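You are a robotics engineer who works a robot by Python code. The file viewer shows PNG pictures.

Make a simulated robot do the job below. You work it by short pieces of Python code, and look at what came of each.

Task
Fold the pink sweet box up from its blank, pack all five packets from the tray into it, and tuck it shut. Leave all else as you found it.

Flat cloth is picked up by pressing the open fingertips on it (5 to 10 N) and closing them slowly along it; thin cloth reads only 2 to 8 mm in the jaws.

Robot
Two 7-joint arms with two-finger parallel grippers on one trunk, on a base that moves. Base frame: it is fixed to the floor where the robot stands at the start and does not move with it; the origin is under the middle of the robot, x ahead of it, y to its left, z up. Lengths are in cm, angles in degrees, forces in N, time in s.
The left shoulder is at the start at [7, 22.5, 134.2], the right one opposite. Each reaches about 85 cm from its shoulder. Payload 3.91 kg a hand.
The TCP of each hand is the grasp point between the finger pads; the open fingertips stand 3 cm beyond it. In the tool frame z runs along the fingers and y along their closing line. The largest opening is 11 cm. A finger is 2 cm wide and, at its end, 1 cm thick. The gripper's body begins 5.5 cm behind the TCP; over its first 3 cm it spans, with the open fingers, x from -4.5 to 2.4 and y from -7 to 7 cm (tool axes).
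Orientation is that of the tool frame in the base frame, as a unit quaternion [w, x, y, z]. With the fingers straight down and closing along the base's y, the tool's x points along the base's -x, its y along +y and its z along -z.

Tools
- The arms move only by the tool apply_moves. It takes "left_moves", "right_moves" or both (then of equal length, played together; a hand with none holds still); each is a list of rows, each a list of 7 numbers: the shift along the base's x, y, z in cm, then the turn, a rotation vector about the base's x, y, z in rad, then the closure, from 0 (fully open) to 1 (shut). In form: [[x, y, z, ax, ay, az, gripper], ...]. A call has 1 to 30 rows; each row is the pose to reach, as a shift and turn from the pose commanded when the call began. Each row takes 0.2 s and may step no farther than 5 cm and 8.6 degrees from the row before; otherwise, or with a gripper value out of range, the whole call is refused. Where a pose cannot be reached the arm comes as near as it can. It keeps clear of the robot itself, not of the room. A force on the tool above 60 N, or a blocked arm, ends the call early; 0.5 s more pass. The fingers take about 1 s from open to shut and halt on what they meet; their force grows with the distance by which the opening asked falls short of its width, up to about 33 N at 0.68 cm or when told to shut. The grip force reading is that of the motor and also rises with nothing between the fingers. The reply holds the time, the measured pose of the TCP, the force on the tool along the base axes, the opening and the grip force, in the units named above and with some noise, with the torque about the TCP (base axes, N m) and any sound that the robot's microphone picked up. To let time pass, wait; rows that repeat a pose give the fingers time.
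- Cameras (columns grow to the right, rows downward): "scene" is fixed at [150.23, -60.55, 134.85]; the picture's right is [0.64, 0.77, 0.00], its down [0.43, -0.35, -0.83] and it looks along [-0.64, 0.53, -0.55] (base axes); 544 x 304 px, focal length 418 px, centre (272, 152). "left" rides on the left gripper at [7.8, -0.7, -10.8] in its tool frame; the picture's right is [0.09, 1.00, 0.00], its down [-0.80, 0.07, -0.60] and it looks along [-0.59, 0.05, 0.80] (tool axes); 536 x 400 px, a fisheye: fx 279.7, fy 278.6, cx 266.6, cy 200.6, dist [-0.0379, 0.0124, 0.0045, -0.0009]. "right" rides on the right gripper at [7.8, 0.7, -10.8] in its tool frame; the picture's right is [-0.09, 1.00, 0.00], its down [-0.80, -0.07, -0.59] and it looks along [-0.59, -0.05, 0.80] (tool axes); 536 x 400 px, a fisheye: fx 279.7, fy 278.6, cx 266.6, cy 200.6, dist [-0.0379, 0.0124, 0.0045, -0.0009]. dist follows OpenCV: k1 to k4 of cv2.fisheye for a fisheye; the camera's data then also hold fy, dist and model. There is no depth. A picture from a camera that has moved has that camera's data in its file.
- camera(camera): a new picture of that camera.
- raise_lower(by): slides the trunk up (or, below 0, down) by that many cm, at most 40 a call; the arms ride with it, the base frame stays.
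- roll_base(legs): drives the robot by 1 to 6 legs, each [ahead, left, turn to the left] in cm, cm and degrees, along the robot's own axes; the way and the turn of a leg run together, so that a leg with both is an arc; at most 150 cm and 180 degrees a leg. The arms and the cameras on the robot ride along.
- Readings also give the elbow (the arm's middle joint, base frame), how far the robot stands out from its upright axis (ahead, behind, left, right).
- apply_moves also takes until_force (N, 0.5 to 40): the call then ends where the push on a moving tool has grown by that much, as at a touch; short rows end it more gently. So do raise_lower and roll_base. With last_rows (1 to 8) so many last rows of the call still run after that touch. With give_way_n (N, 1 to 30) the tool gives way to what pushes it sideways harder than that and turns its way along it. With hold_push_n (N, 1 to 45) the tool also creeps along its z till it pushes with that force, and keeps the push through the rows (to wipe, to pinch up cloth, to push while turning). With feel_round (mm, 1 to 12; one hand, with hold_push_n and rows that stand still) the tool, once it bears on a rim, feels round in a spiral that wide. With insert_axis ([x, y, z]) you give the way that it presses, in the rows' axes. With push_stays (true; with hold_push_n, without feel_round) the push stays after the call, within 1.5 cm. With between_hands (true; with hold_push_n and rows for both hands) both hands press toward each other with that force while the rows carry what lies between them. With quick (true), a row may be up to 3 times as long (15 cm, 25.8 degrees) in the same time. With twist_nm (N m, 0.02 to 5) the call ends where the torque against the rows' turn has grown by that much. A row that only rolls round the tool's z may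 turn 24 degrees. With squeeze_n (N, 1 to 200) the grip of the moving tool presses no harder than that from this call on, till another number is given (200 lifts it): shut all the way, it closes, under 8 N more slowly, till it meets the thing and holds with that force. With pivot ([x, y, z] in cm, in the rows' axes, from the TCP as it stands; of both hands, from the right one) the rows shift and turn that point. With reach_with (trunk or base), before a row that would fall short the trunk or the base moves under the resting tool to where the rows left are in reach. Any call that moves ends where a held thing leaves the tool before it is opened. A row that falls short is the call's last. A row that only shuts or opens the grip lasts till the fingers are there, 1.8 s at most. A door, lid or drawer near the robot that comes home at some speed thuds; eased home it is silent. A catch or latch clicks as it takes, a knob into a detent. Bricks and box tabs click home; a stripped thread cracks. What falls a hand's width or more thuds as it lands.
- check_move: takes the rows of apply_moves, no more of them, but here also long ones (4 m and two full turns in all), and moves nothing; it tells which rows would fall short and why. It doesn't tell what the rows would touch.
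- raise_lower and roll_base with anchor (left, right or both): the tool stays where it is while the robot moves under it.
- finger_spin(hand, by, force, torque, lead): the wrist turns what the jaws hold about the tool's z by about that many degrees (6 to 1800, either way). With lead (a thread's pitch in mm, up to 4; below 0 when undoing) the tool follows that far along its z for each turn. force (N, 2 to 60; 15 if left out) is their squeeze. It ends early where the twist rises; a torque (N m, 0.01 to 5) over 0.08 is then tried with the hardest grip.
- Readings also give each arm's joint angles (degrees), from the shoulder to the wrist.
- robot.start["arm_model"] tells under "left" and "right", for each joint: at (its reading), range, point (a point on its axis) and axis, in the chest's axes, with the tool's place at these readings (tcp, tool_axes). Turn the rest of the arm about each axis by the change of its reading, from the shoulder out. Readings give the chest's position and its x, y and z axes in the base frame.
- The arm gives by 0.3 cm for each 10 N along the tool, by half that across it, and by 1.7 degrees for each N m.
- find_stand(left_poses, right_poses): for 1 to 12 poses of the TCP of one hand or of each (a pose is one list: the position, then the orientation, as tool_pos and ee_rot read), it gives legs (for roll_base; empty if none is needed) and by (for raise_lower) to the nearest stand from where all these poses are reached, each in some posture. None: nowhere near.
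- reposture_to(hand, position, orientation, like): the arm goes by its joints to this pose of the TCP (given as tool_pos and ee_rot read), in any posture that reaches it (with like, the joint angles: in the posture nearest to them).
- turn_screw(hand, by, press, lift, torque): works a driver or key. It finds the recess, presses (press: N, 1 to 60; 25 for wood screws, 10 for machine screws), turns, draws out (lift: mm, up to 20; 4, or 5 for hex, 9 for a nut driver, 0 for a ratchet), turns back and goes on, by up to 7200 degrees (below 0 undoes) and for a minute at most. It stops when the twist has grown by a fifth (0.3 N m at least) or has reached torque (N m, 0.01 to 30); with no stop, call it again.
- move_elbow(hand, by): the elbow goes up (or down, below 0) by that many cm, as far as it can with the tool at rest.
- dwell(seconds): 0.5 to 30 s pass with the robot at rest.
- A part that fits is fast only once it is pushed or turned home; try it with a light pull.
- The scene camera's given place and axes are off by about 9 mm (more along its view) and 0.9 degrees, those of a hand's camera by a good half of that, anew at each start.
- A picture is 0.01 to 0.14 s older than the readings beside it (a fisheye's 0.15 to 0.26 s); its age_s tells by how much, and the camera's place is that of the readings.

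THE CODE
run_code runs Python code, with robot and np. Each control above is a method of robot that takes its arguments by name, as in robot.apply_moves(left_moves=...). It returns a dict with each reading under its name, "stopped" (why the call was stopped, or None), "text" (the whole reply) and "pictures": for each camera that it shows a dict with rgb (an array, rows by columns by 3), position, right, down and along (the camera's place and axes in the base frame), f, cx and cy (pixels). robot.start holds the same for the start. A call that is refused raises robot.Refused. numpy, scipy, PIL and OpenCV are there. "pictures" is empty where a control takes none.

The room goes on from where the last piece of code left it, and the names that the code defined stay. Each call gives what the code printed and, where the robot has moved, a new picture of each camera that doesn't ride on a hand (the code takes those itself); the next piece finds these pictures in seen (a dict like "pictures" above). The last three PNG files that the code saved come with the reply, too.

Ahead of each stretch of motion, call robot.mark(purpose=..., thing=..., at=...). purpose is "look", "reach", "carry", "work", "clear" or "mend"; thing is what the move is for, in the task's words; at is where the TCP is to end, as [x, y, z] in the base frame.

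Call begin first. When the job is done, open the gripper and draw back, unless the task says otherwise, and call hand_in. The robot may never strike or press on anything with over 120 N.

Request:
begin()

```text
The code runs in /workdir/runs/start0.
clock: 0.0
left_tool_pos: [43.57, 8.04, 93.99]
left_ee_rot: [-0.001, 0.0, 1.0, 0.001]
left_contact_force: [0.2, -0.2, -0.1]
left_wrist_torque: [0.02, -0.01, 0.02]
left_finger_gap: 10.99
left_grasp_force: 0.1
left_joint angles: [2.4, -5.5, -15.6, 103.0, -15.9, -107.3, 31.1]
left_elbow: [10.52, 18.93, 104.45]
right_tool_pos: [42.33, -39.57, 87.2]
right_ee_rot: [0.0, -0.001, 1.0, 0.0]
right_contact_force: [-0.5, -0.5, 0.3]
right_wrist_torque: [-0.01, -0.02, -0.02]
right_finger_gap: 11.01
right_grasp_force: 0.1
right_joint angles: [31.7, 62.7, -50.5, 85.6, -72.4, -21.8, 100.6]
right_elbow: [15.9, -48.53, 121.88]
trunk travel left (down, up): [-83.7, 10.3]
robot x, y, heading: [0.02, 0.25, -0.3]
stands out: [48.7, 26.5, 28.3, 55.8]
chest position: [0.34, -0.29, 134.23]
chest axes: [[1.0, 0.0, -0.0032], [0.0, 1.0, 0.0018], [0.0032, -0.0018, 1.0]]
at 0 s; pictures: scene
```

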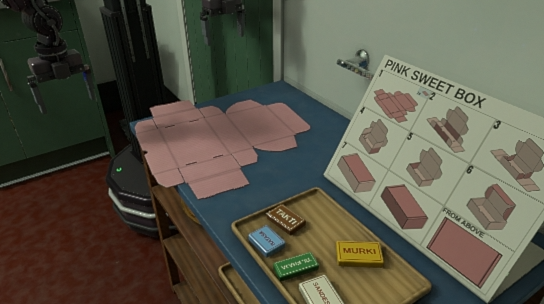

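```python
from PIL import Image
import json, os
print(robot.start.keys())
print(robot.start['arm_model'])
def save(p,name,s=2):
    im=Image.fromarray(p['rgb']); im=im.resize((im.width*s,im.height*s),Image.LANCZOS); im.save(name)
P={}
for c in ['scene','left','right']:
    r=robot.camera(camera=c)
    p=r['pictures'][c]; P[c]=p
    print(c,{k:v for k,v in p.items() if k!='rgb'})
    save(p,c+'0.png',3 if c=='scene' else 2)
print(r['text'])
print(os.getcwd())
```

```text
dict_keys(['stopped', 'text', 'clock', 'left_tool_pos', 'left_ee_rot', 'left_contact_force', 'left_wrist_torque', 'left_finger_gap', 'left_grasp_force', 'left_joint angles', 'left_elbow', 'right_tool_pos', 'right_ee_rot', 'right_contact_force', 'right_wrist_torque', 'right_finger_gap', 'right_grasp_force', 'right_joint angles', 'right_elbow', 'trunk travel left (down, up)', 'robot x, y, heading', 'stands out', 'chest position', 'chest axes', 'pictures', 'arm_model'])
{'left': {'at': [2.42, -5.55, -15.57, 102.98, -15.94, -107.3, 31.08], 'range': [[-66.0, 170.0], [-23.0, 147.0], [-147.0, 147.0], [2.0, 144.0], [-84.0, 84.0], [-115.0, 115.0], [-172.0, 172.0]], 'point': [[6.57, 15.74, 0.01], [6.57, 22.74, 0.0], [6.98, 21.85, -8.95], [9.85, 19.25, -29.68], [36.77, 12.15, -23.28], [42.9, 8.46, -21.01], [42.93, 8.45, -26.51]], 'axis': [[0.0, -1.0, 0.0018], [0.999, 0.0001, 0.0453], [-0.0451, 0.0984, 0.9941], [-0.2723, -0.9587, 0.0826], [-0.2598, 0.1559, 0.953], [-0.5162, -0.8565, -0.0006], [-0.0054, 0.0025, 1.0]], 'slides': [False, False, False, False, False, False, False], 'tcp': [43.0, 8.41, -40.01], 'tool_axes': [[-1.0, 0.0, -0.0054], [0.0001, 1.0, -0.0025], [0.0054, -0.0025, -1.0]]}, 'right': {'at': [31.66, 62.7, -50.52, 85.65, -72.43, -21.82, 100.62], 'range': [[-66.0, 170.0], [-23.0, 147.0], [-147.0, 147.0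], [2.0, 144.0], [-84.0, 84.0], [-115.0, 115.0], [-172.0, 172.0]], 'point': [[6.57, -15.26, 0.07], [6.57, -22.26, 0.08], [8.75, -30.27, -3.41], [15.64, -48.24, -12.06], [42.14, -41.94, -20.68], [41.66, -39.22, -27.65], [41.69, -39.24, -33.15]], 'axis': [[0.0, -1.0, 0.0018], [-0.8495, -0.0009, -0.5276], [0.242, -0.8893, -0.388], [0.3576, -0.29, 0.8877], [0.1728, -0.9136, -0.3681], [0.9829, 0.1842, 0.0042], [0.0049, -0.003, -1.0]], 'slides': [False, False, False, False, False, False, False], 'tcp': [41.75, -39.28, -46.65], 'tool_axes': [[-1.0, 0.0001, -0.0049], [0.0001, 1.0, -0.003], [0.0049, -0.003, -1.0]]}}
scene {'position': array([150.23, -60.55, 134.85]), 'right': array([0.639 , 0.7692, 0.    ]), 'down': array([ 0.426 , -0.3538, -0.8327]), 'along': array([-0.6405,  0.5321, -0.5538]), 'f': 417.6, 'cx': 272.0, 'cy': 152.0, 'age_s': 0.094}
left {'position': array([ 35.96,   7.36, 104.7 ]), 'right': array([-0.0875,  0.9961,  0.002 ]), 'down': array([0.8017, 0.0692, 0.5936]), 'along': array([ 0.5912,  0.0535, -0.8047]), 'f': 279.7, 'cx': 266.6, 'cy': 200.6, 'fy': 278.6, 'dist': array([-0.0379,  0.0124,  0.0045, -0.0009]), 'model': 'fisheye', 'age_s': 0.207}
right {'position': array([ 34.62, -38.98,  98.09]), 'right': array([ 8.90e-02,  9.96e-01, -5.00e-04]), 'down': array([ 0.8011, -0.0713,  0.5942]), 'along': array([ 0.5918, -0.0533, -0.8043]), 'f': 279.7, 'cx': 266.6, 'cy': 200.6, 'fy': 278.6, 'dist': array([-0.0379,  0.0124,  0.0045, -0.0009]), 'model': 'fisheye', 'age_s': 0.192}
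taken
/workdir/runs/start0
at 0 s; pictures: scene0.png, left0.png, right0.png
```

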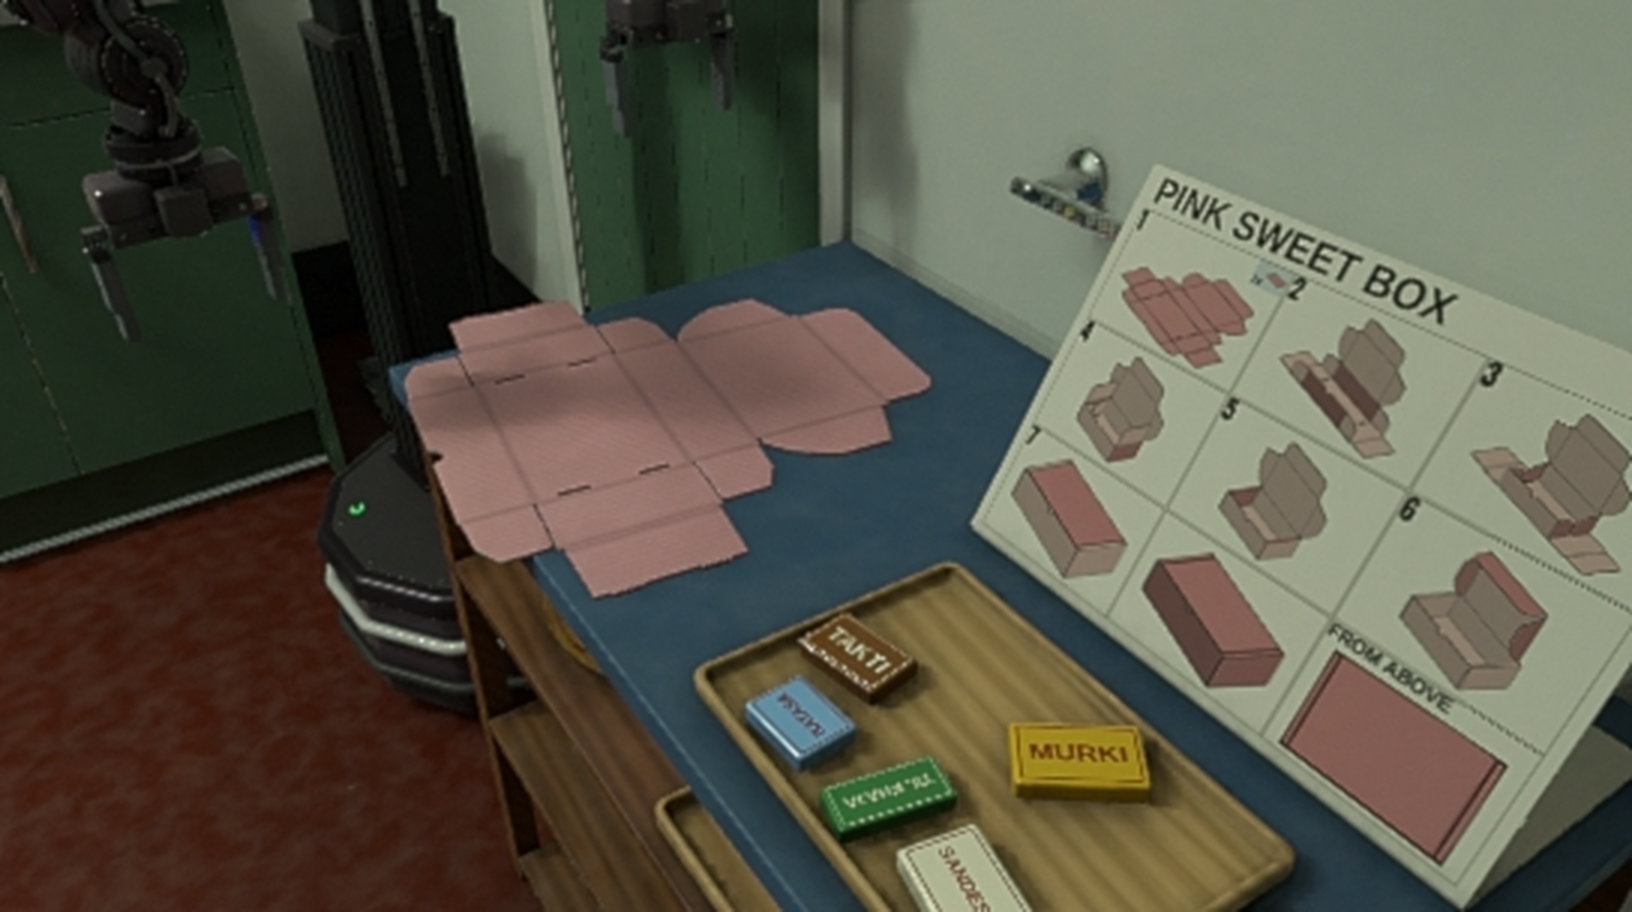

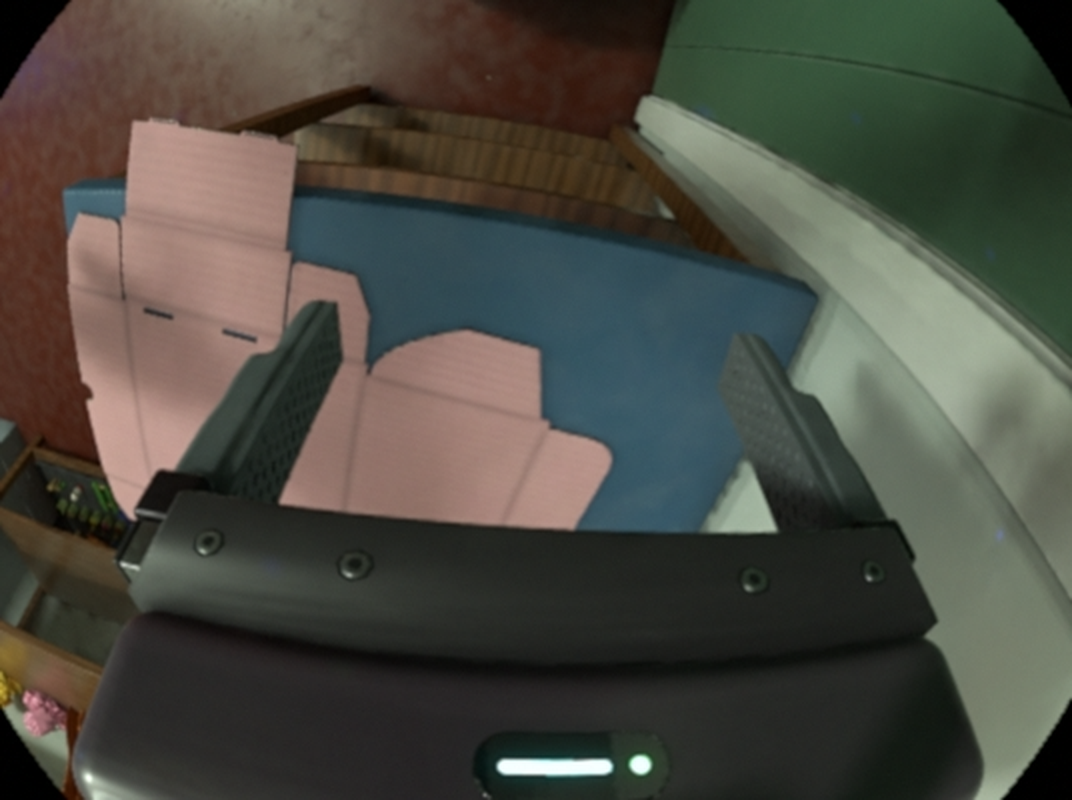

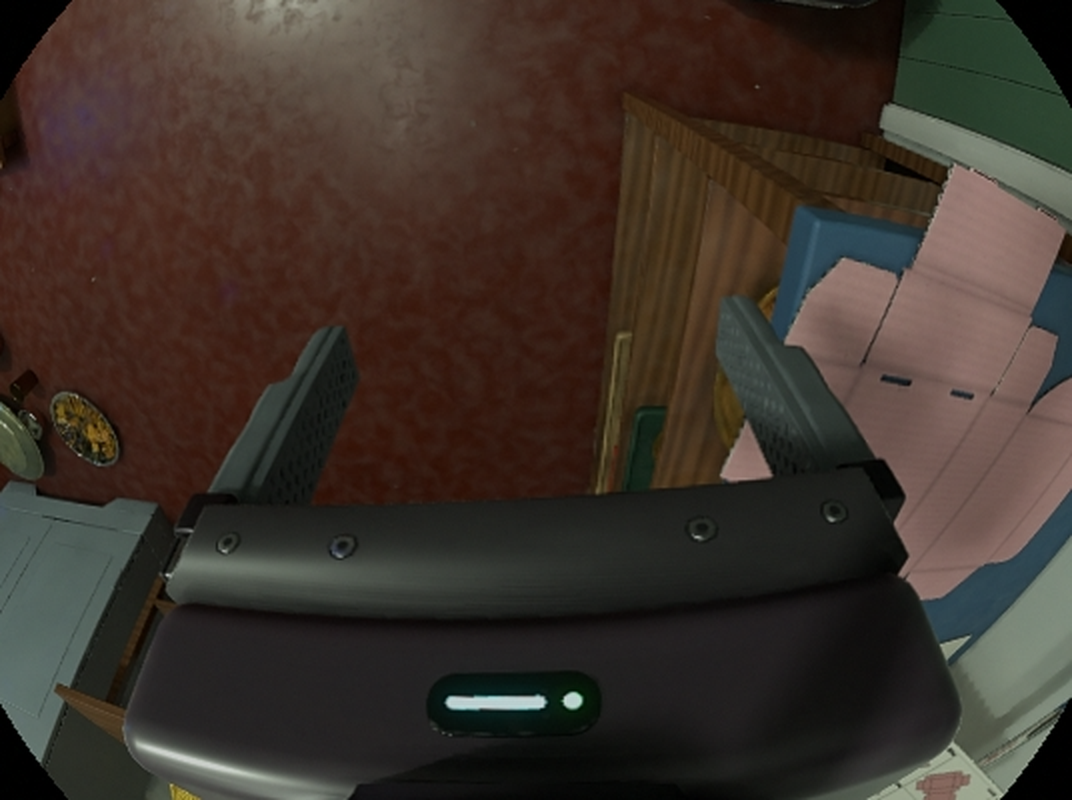

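```python
import cv2
from scipy.spatial.transform import Rotation as R
def grab(c,n=1):
    acc=None
    for i in range(n):
        p=robot.camera(camera=c)['pictures'][c]
        acc=p['rgb'].astype(float) if acc is None else acc+p['rgb']
    p=dict(p); p['rgb']=(acc/n).clip(0,255).astype(np.uint8); return p
def crop(p,x0,y0,x1,y1,s,name,grid=0):
    im=cv2.resize(p['rgb'][y0:y1,x0:x1],None,fx=s,fy=s,interpolation=cv2.INTER_CUBIC)
    if grid:
        for x in range((x0//grid+1)*grid,x1,grid):
            X=int((x-x0+0.5)*s); cv2.line(im,(X,0),(X,8),(255,255,0),1); cv2.putText(im,str(x),(X-10,20),0,0.4,(255,255,0),1)
        for y in range((y0//grid+1)*grid,y1,grid):
            Y=int((y-y0+0.5)*s); cv2.line(im,(0,Y),(8,Y),(255,255,0),1); cv2.putText(im,str(y),(10,Y+4),0,0.4,(255,255,0),1)
    Image.fromarray(im).save(name)
S0=grab('scene',8); L0=grab('left',6); R0=grab('right',6)
crop(S0,320,50,544,304,6,'card.png')
crop(S0,120,85,320,210,8,'blank.png',10)
# rectified card
src=np.float32([[385.5,55],[560,123],[487,303],[324,174]])
```

```text
at 0 s; pictures: card.png, blank.png
```

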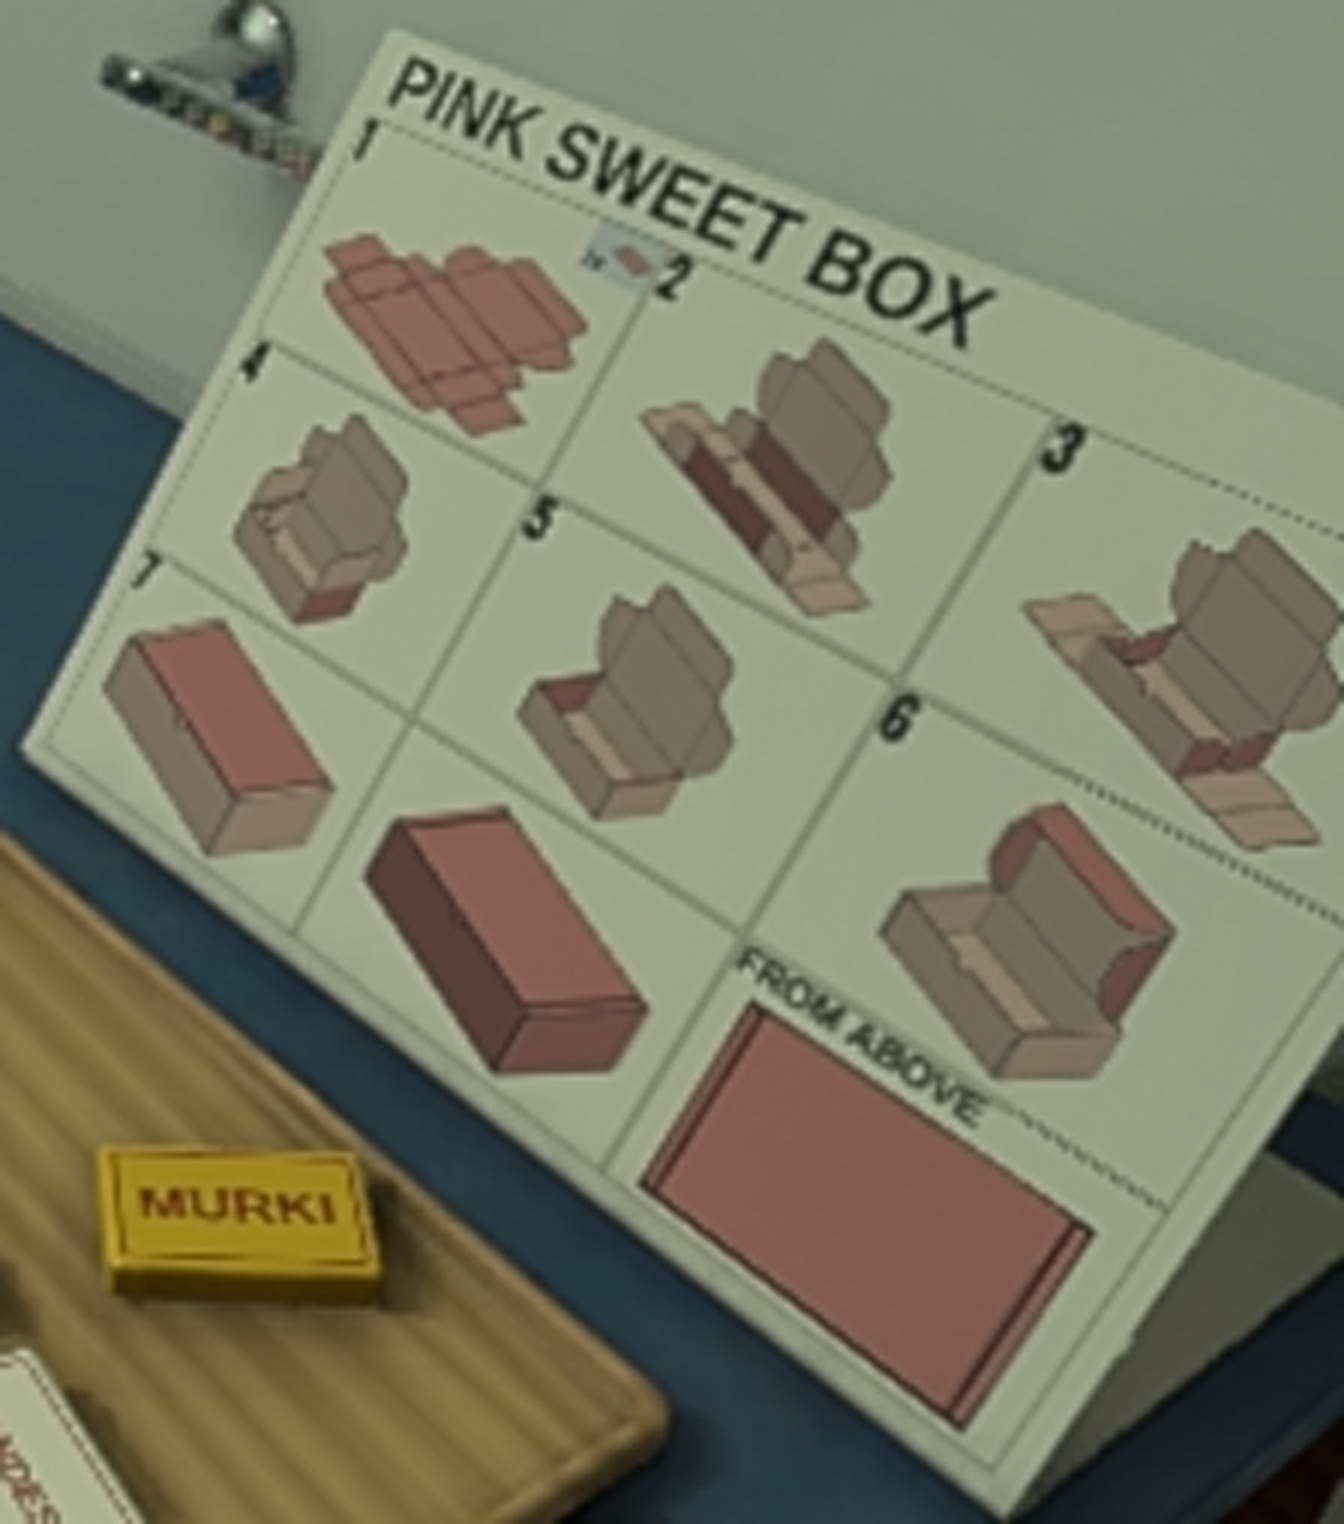

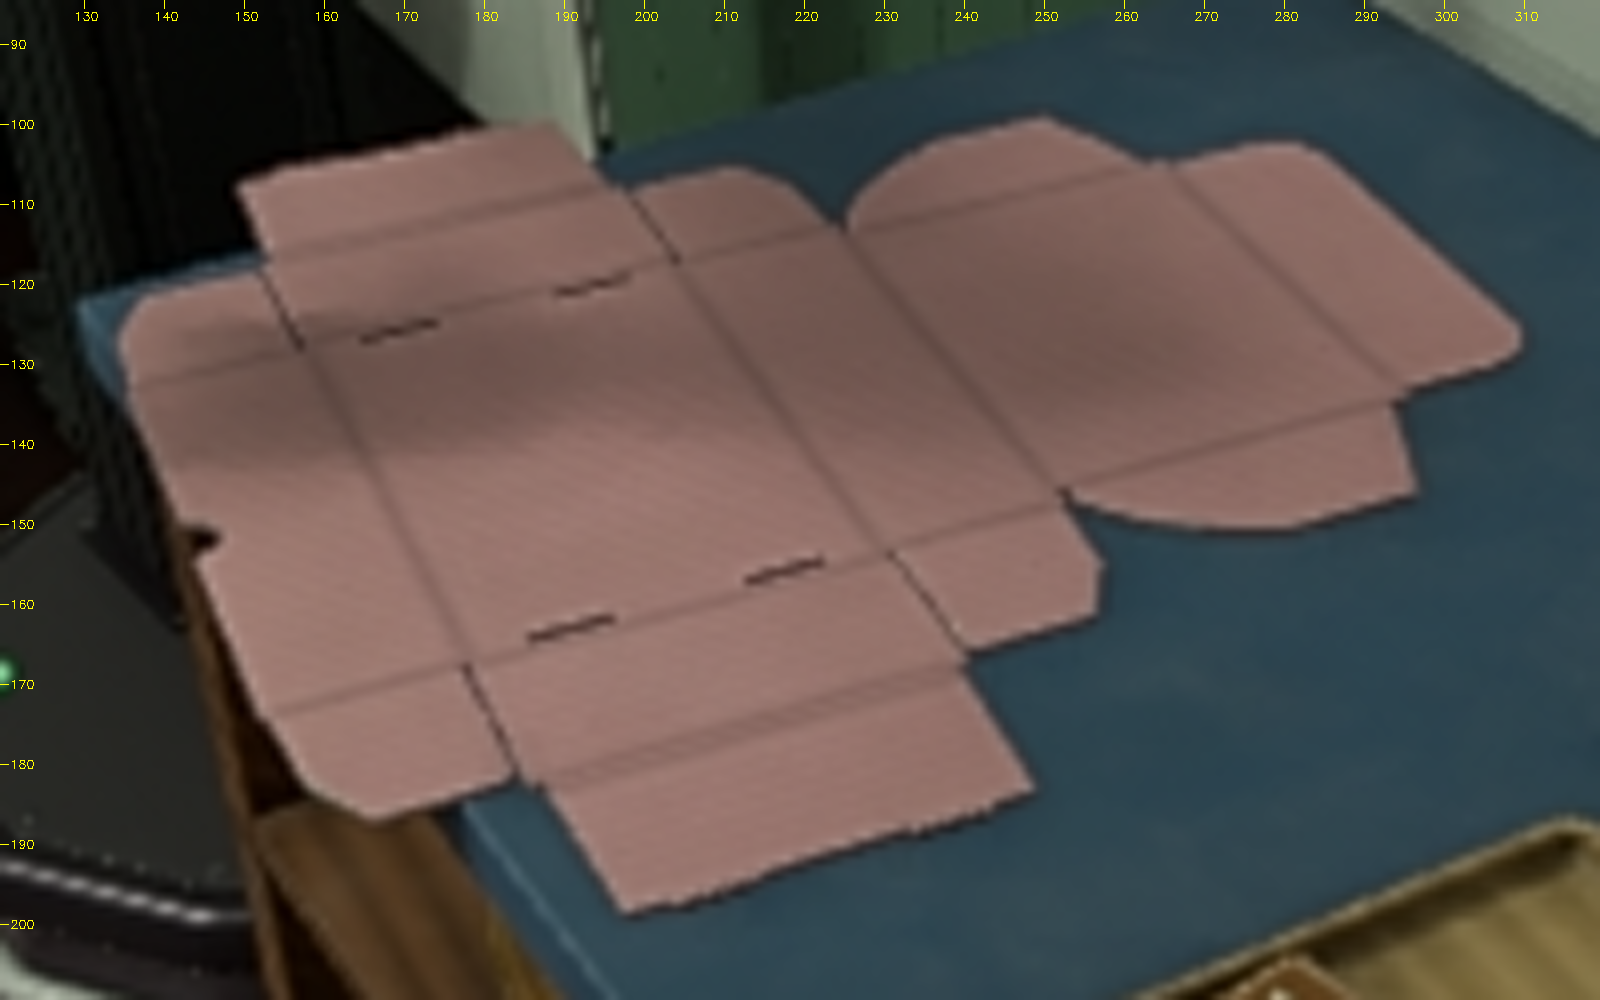

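```python
def ray(p,u,v):
    u=np.asarray(u,float); v=np.asarray(v,float)
    x=(u-p['cx'])/p['f']; y=(v-p['cy'])/p.get('fy',p['f'])
    if p.get('model')=='fisheye':
        k=p['dist']; td=np.hypot(x,y); t=td.copy() if hasattr(td,'copy') else td
        for i in range(12):
            t=t-(t*(1+k[0]*t**2+k[1]*t**4+k[2]*t**6+k[3]*t**8)-td)/(1+3*k[0]*t**2+5*k[1]*t**4+7*k[2]*t**6+9*k[3]*t**8)
        s=np.sin(t)/np.maximum(td,1e-9); d=np.stack([x*s,y*s,np.cos(t)],-1)
    else: d=np.stack([x,y,np.ones_like(x)],-1)
    M=np.array([p['right'],p['down'],p['along']]); d=d@M
    return d/np.linalg.norm(d,axis=-1,keepdims=True)
def proj(p,X):
    M=np.array([p['right'],p['down'],p['along']]); c=(np.asarray(X,float)-p['position'])@M.T
    if p.get('model')=='fisheye':
        k=p['dist']; r=np.hypot(c[...,0],c[...,1]); t=np.arctan2(r,c[...,2]); td=t*(1+k[0]*t**2+k[1]*t**4+k[2]*t**6+k[3]*t**8)
        s=td/np.maximum(r,1e-9); return np.stack([p['cx']+p['f']*c[...,0]*s,p['cy']+p['fy']*c[...,1]*s],-1)
    return np.stack([p['cx']+p['f']*c[...,0]/c[...,2],p['cy']+p['f']*c[...,1]/c[...,2]],-1)
def onz(p,u,v,z):
    d=ray(p,u,v); return p['position']+d*((z-p['position'][2])/d[...,2])[...,None]
def tri(obs):
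    A=np.zeros((3,3)); b=np.zeros(3)
    for p,u,v in obs:
        d=ray(p,u,v); M=np.eye(3)-np.outer(d,d); A+=M; b+=M@p['position']
    X=np.linalg.solve(A,b); return X,[np.round(proj(p,X)-[u,v],1) for p,u,v in obs]
np.set_printoptions(precision=2,suppress=True,linewidth=160)
crop(L0,20,50,320,270,5,'l.png',10)
crop(R0,350,70,536,310,6,'r.png',10)
```

```text
at 0 s; pictures: l.png, r.png
```

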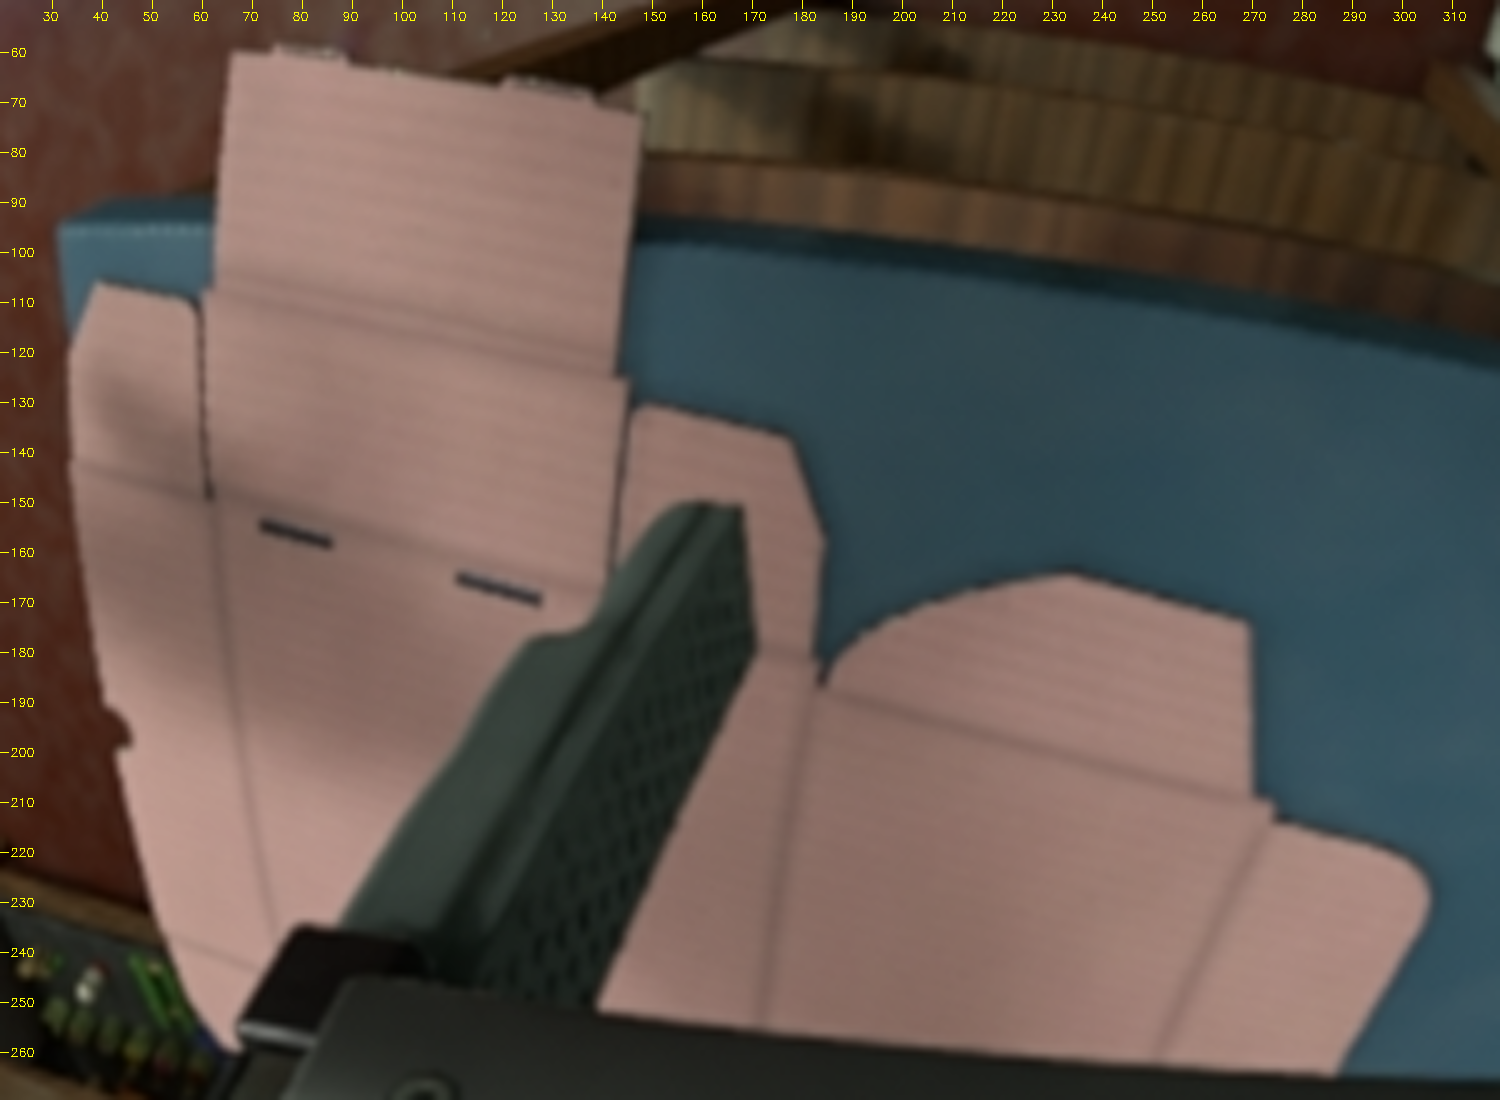

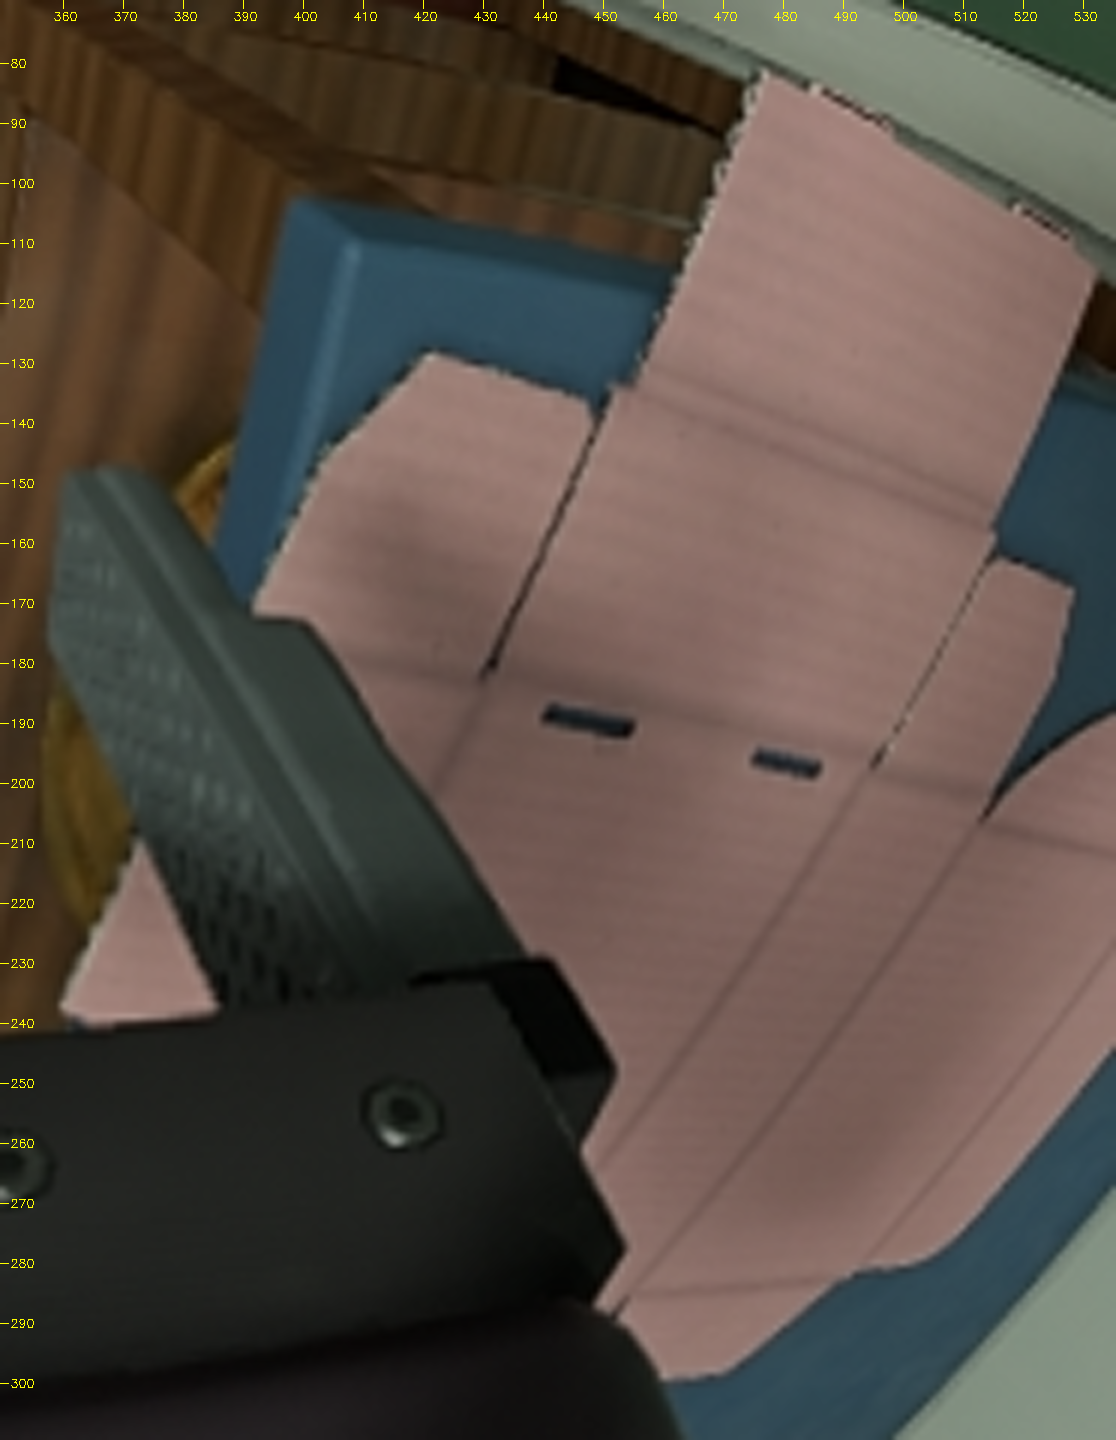

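```python
def cs(X,Y): return (120+X/8-0.5,85+Y/8-0.5)
def cl(X,Y): return (20+X/5-0.5,50+Y/5-0.5)
def cr(X,Y): return (350+X/6-0.5,70+Y/6-0.5)
pts={'slotA':(cs(400,331),cl(296,534),cr(588,721)),
'slotB':(cs(592,285),cl(498,589),cr(786,764)),
'in1':(cs(237,184),cl(232,53),cr(762,69)),
'in2':(cs(553,120),cl(643,116),cr(1099,268)),
'slit1':(cs(303,349),cl(210,500),cr(487,678)),
'lidback':(cs(845,232),cl(822,688),cr(984,822)),
}
for k,(s,l,r) in pts.items():
    print(k,tri([(S0,*s),(L0,*l),(R0,*r)]),tri([(L0,*l),(R0,*r)])[0])
print(tri([(S0,*cs(1047,117)),(L0,*cl(1250,624))]))
```

```text
slotA (array([ 52.42, -17.83,  74.79]), [array([-1.8,  2.3]), array([0.3, 0. ]), array([5.9, 2. ])]) [ 52.64 -18.35  74.17]
slotB (array([ 54.1 , -11.01,  74.78]), [array([-1.9,  2.7]), array([0.6, 0.4]), array([5.6, 2. ])]) [ 54.37 -11.5   74.06]
in1 (array([ 38.59, -17.2 ,  74.88]), [array([-1.3,  2.1]), array([-0.2,  0.7]), array([6.8, 0.6])]) [ 38.66 -17.68  74.26]
in2 (array([41.48, -5.22, 74.78]), [array([-1.6,  2.4]), array([1.4, 1.1]), array([5.7, 1.4])]) [41.55 -5.69 74.07]
slit1 (array([ 51.21, -20.94,  74.81]), [array([-1.7,  1.9]), array([ 0.3, -0.4]), array([5.4, 2.2])]) [ 51.38 -21.42  74.3 ]
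lidback (array([56.76, -1.67, 74.76]), [array([-1.6,  2.9]), array([0.8, 0.6]), array([4.7, 1.9])]) [57.11 -1.99 73.95]
(array([53.85,  9.86, 75.42]), [array([-1.9,  0.8]), array([4.2, 3.1])])
at 0 s; pictures: none, as the robot has not moved
```

```python
def topview(p,z,x0,x1,y0,y1,s,name=None,grid=5):
    # image: right=+x, up=+y
    xs=np.arange(x0,x1,1/s); ys=np.arange(y1,y0,-1/s)
    X,Y=np.meshgrid(xs,ys); uv=proj(p,np.stack([X,Y,np.full_like(X,z)],-1)).astype(np.float32)
    im=cv2.remap(p['rgb'],uv[...,0],uv[...,1],cv2.INTER_CUBIC)
    if grid:
        ov=im.copy()
        for x in range(int(np.ceil(x0/grid))*grid,int(x1),grid):
            cv2.line(ov,(int((x-x0)*s),0),(int((x-x0)*s),im.shape[0]),(255,255,0),1)
        for y in range(int(np.ceil(y0/grid))*grid,int(y1),grid):
            cv2.line(ov,(0,int((y1-y)*s)),(im.shape[1],int((y1-y)*s)),(255,255,0),1)
        im=cv2.addWeighted(im,0.75,ov,0.25,0)
        for x in range(int(np.ceil(x0/grid))*grid,int(x1),grid): cv2.putText(im,str(x),(int((x-x0)*s)+2,12),0,0.45,(255,255,0),1)
        for y in range(int(np.ceil(y0/grid))*grid,int(y1),grid): cv2.putText(im,str(y),(2,int((y1-y)*s)-2),0,0.45,(255,255,0),1)
    if name: Image.fromarray(im).save(name)
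    return im
topview(S0,74.7,30,150,-45,40,12,'t1.png')
topview(L0,74.6,33,95,-40,25,18,'t2.png')
topview(S0,74.7,33,95,-40,25,18,'t3.png');
```

```text
at 0 s; pictures: t1.png, t2.png, t3.png
```

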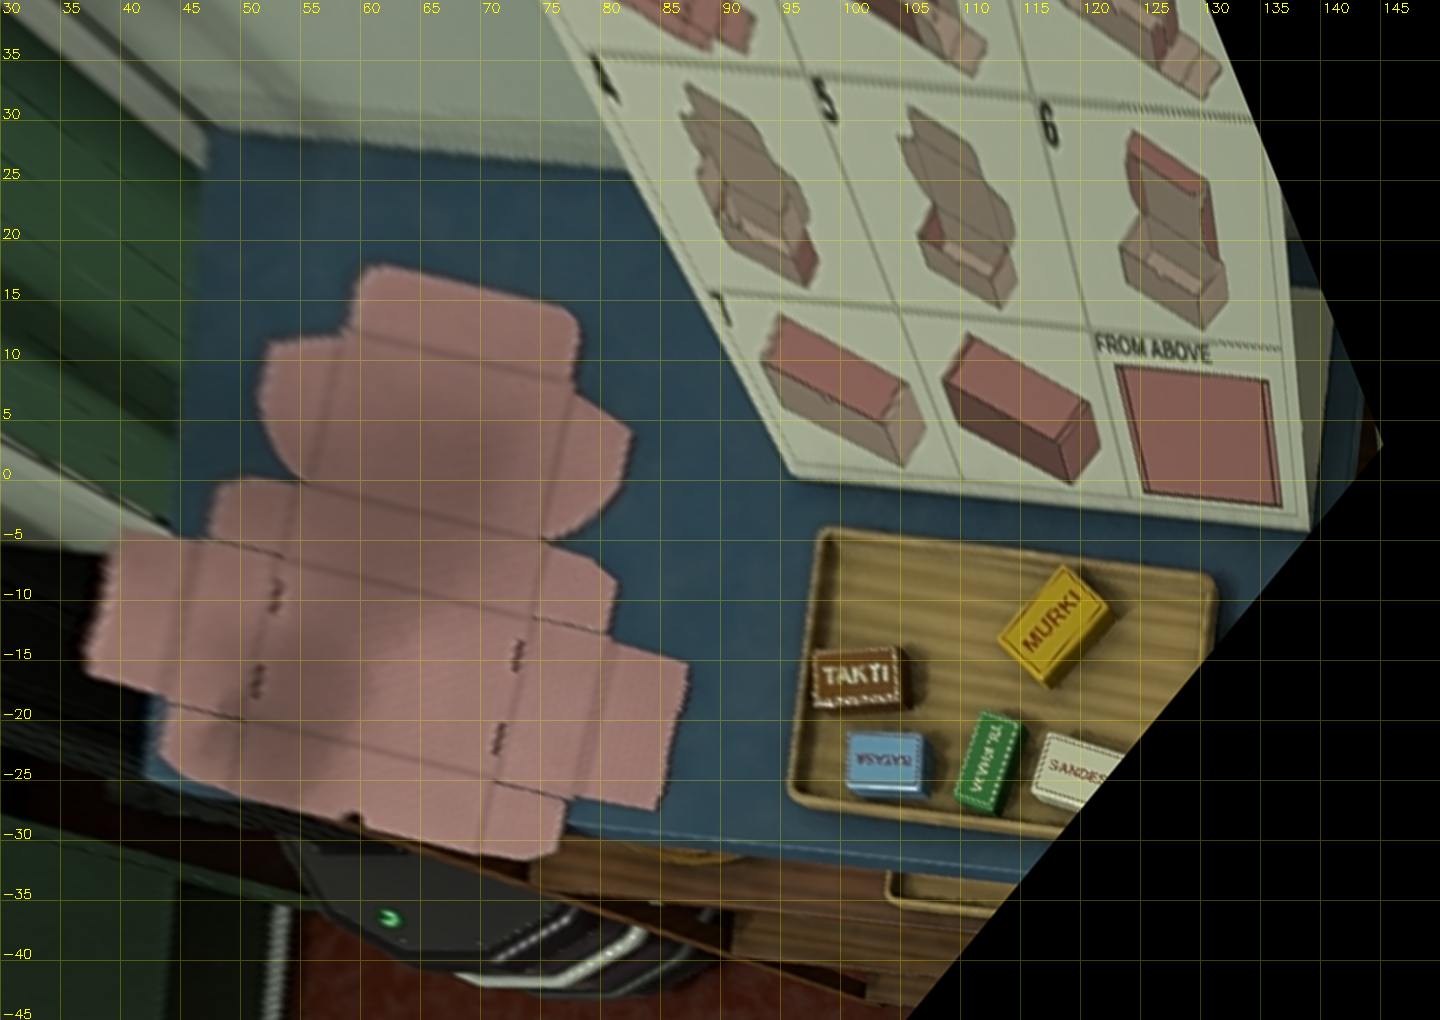

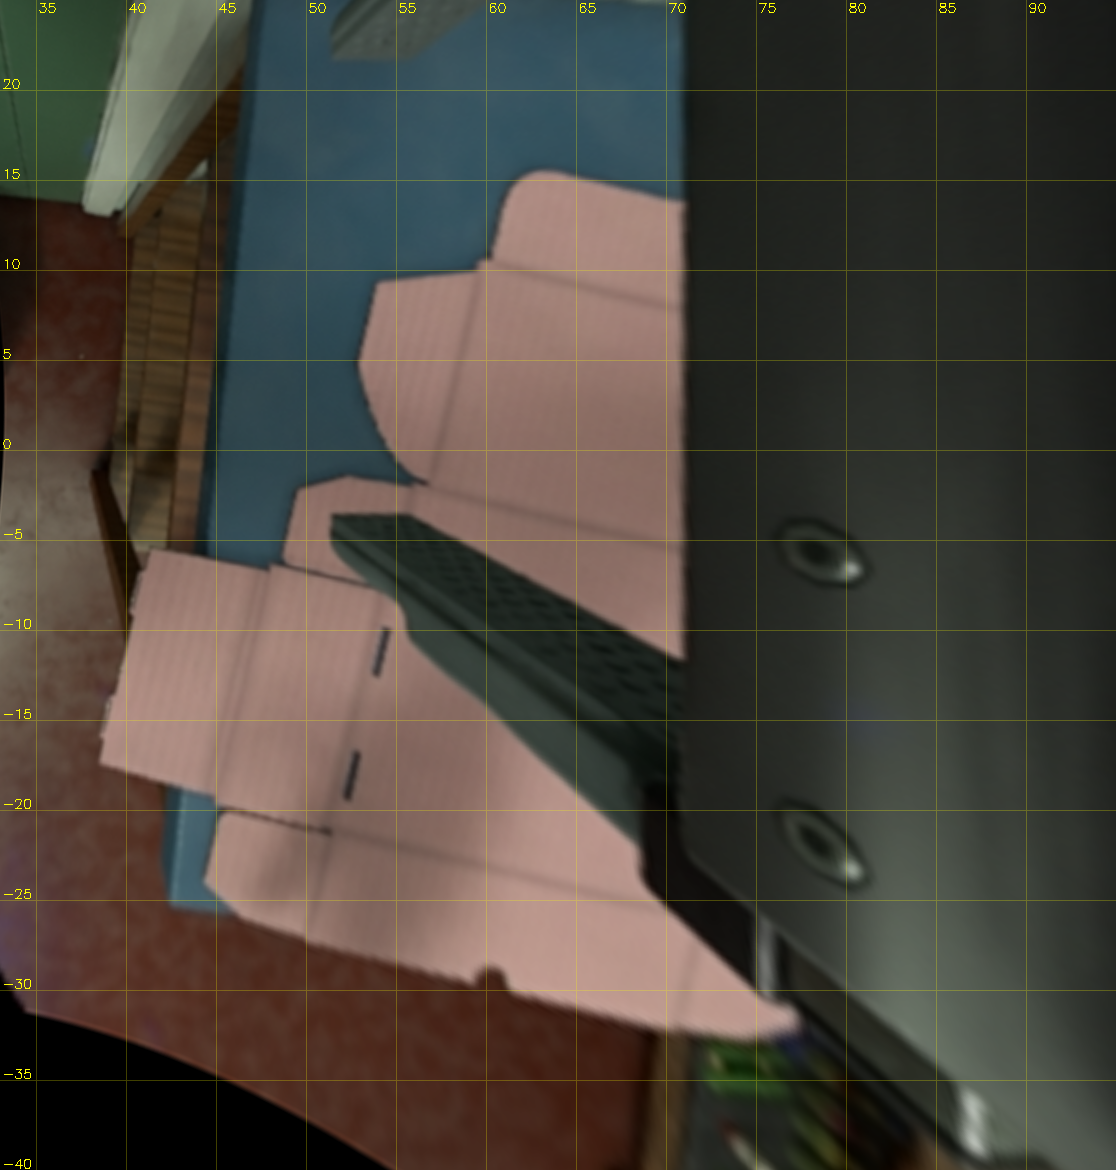

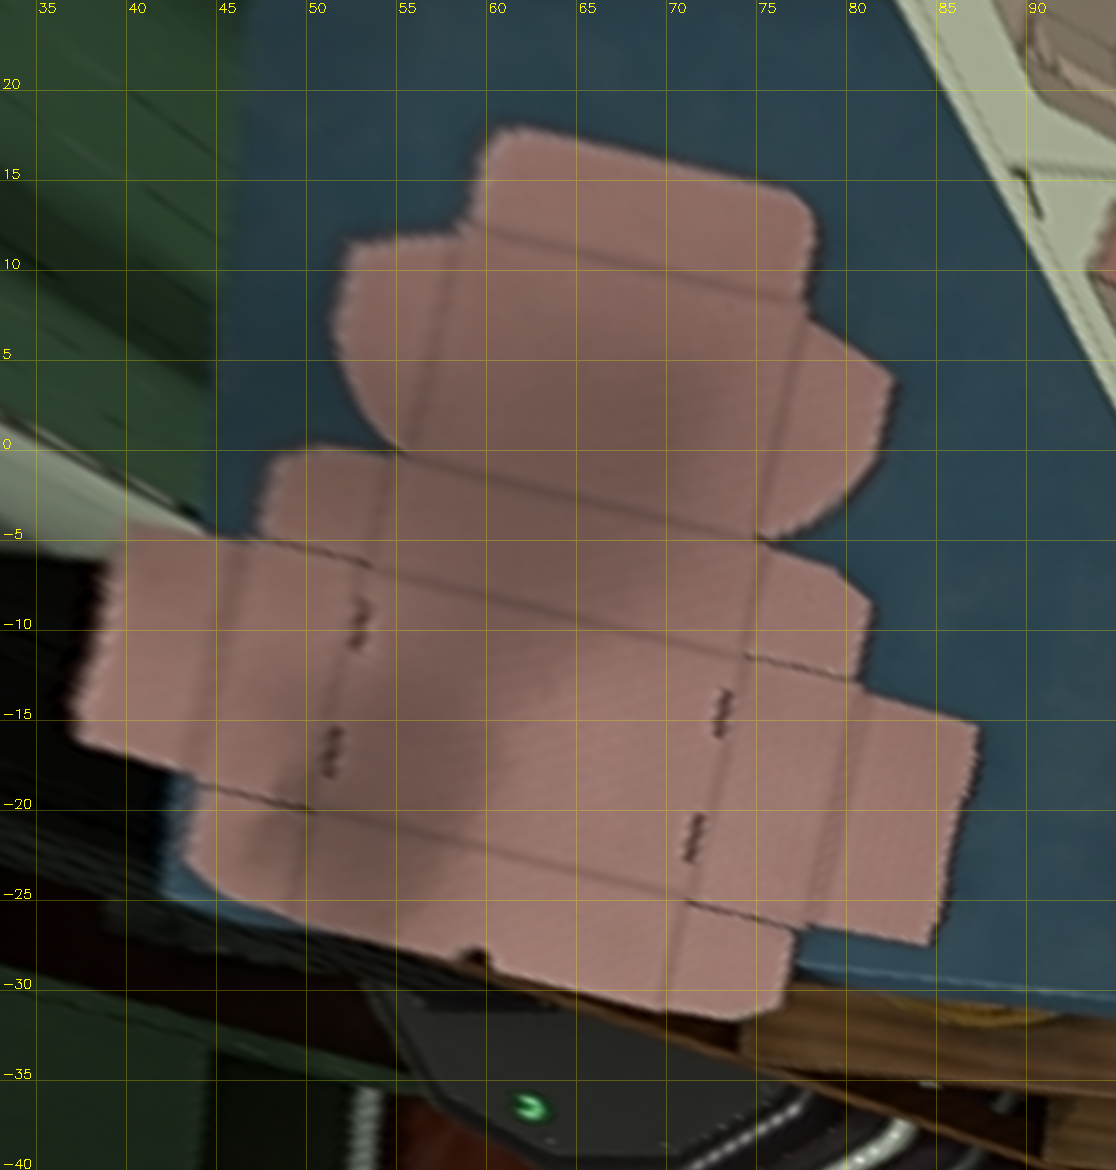

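```python
topview(R0,0,-40,200,-220,40,4,'floorR.png',20)
topview(S0,0,-80,140,-140,60,4,'floorS.png',20)
for y in (18,22,26):
    for uv in [(338,61),(362,54),(370,77)]:
        d=ray(S0,*uv); print(y,uv,S0['position']+d*(y-S0['position'][1])/d[1])
crop(S0,0,0,130,125,8,'hand.png',10)
```

```text
18 (338, 61) [82.26 18.   94.83]
18 (362, 54) [89.6 18.  98.8]
18 (370, 77) [92.84 18.   93.94]
22 (338, 61) [78.8  22.   92.79]
22 (362, 54) [86.51 22.   96.96]
22 (370, 77) [89.92 22.   91.85]
26 (338, 61) [75.34 26.   90.75]
26 (362, 54) [83.42 26.   95.13]
26 (370, 77) [87.   26.   89.77]
at 0 s; pictures: floorR.png, floorS.png, hand.png
```

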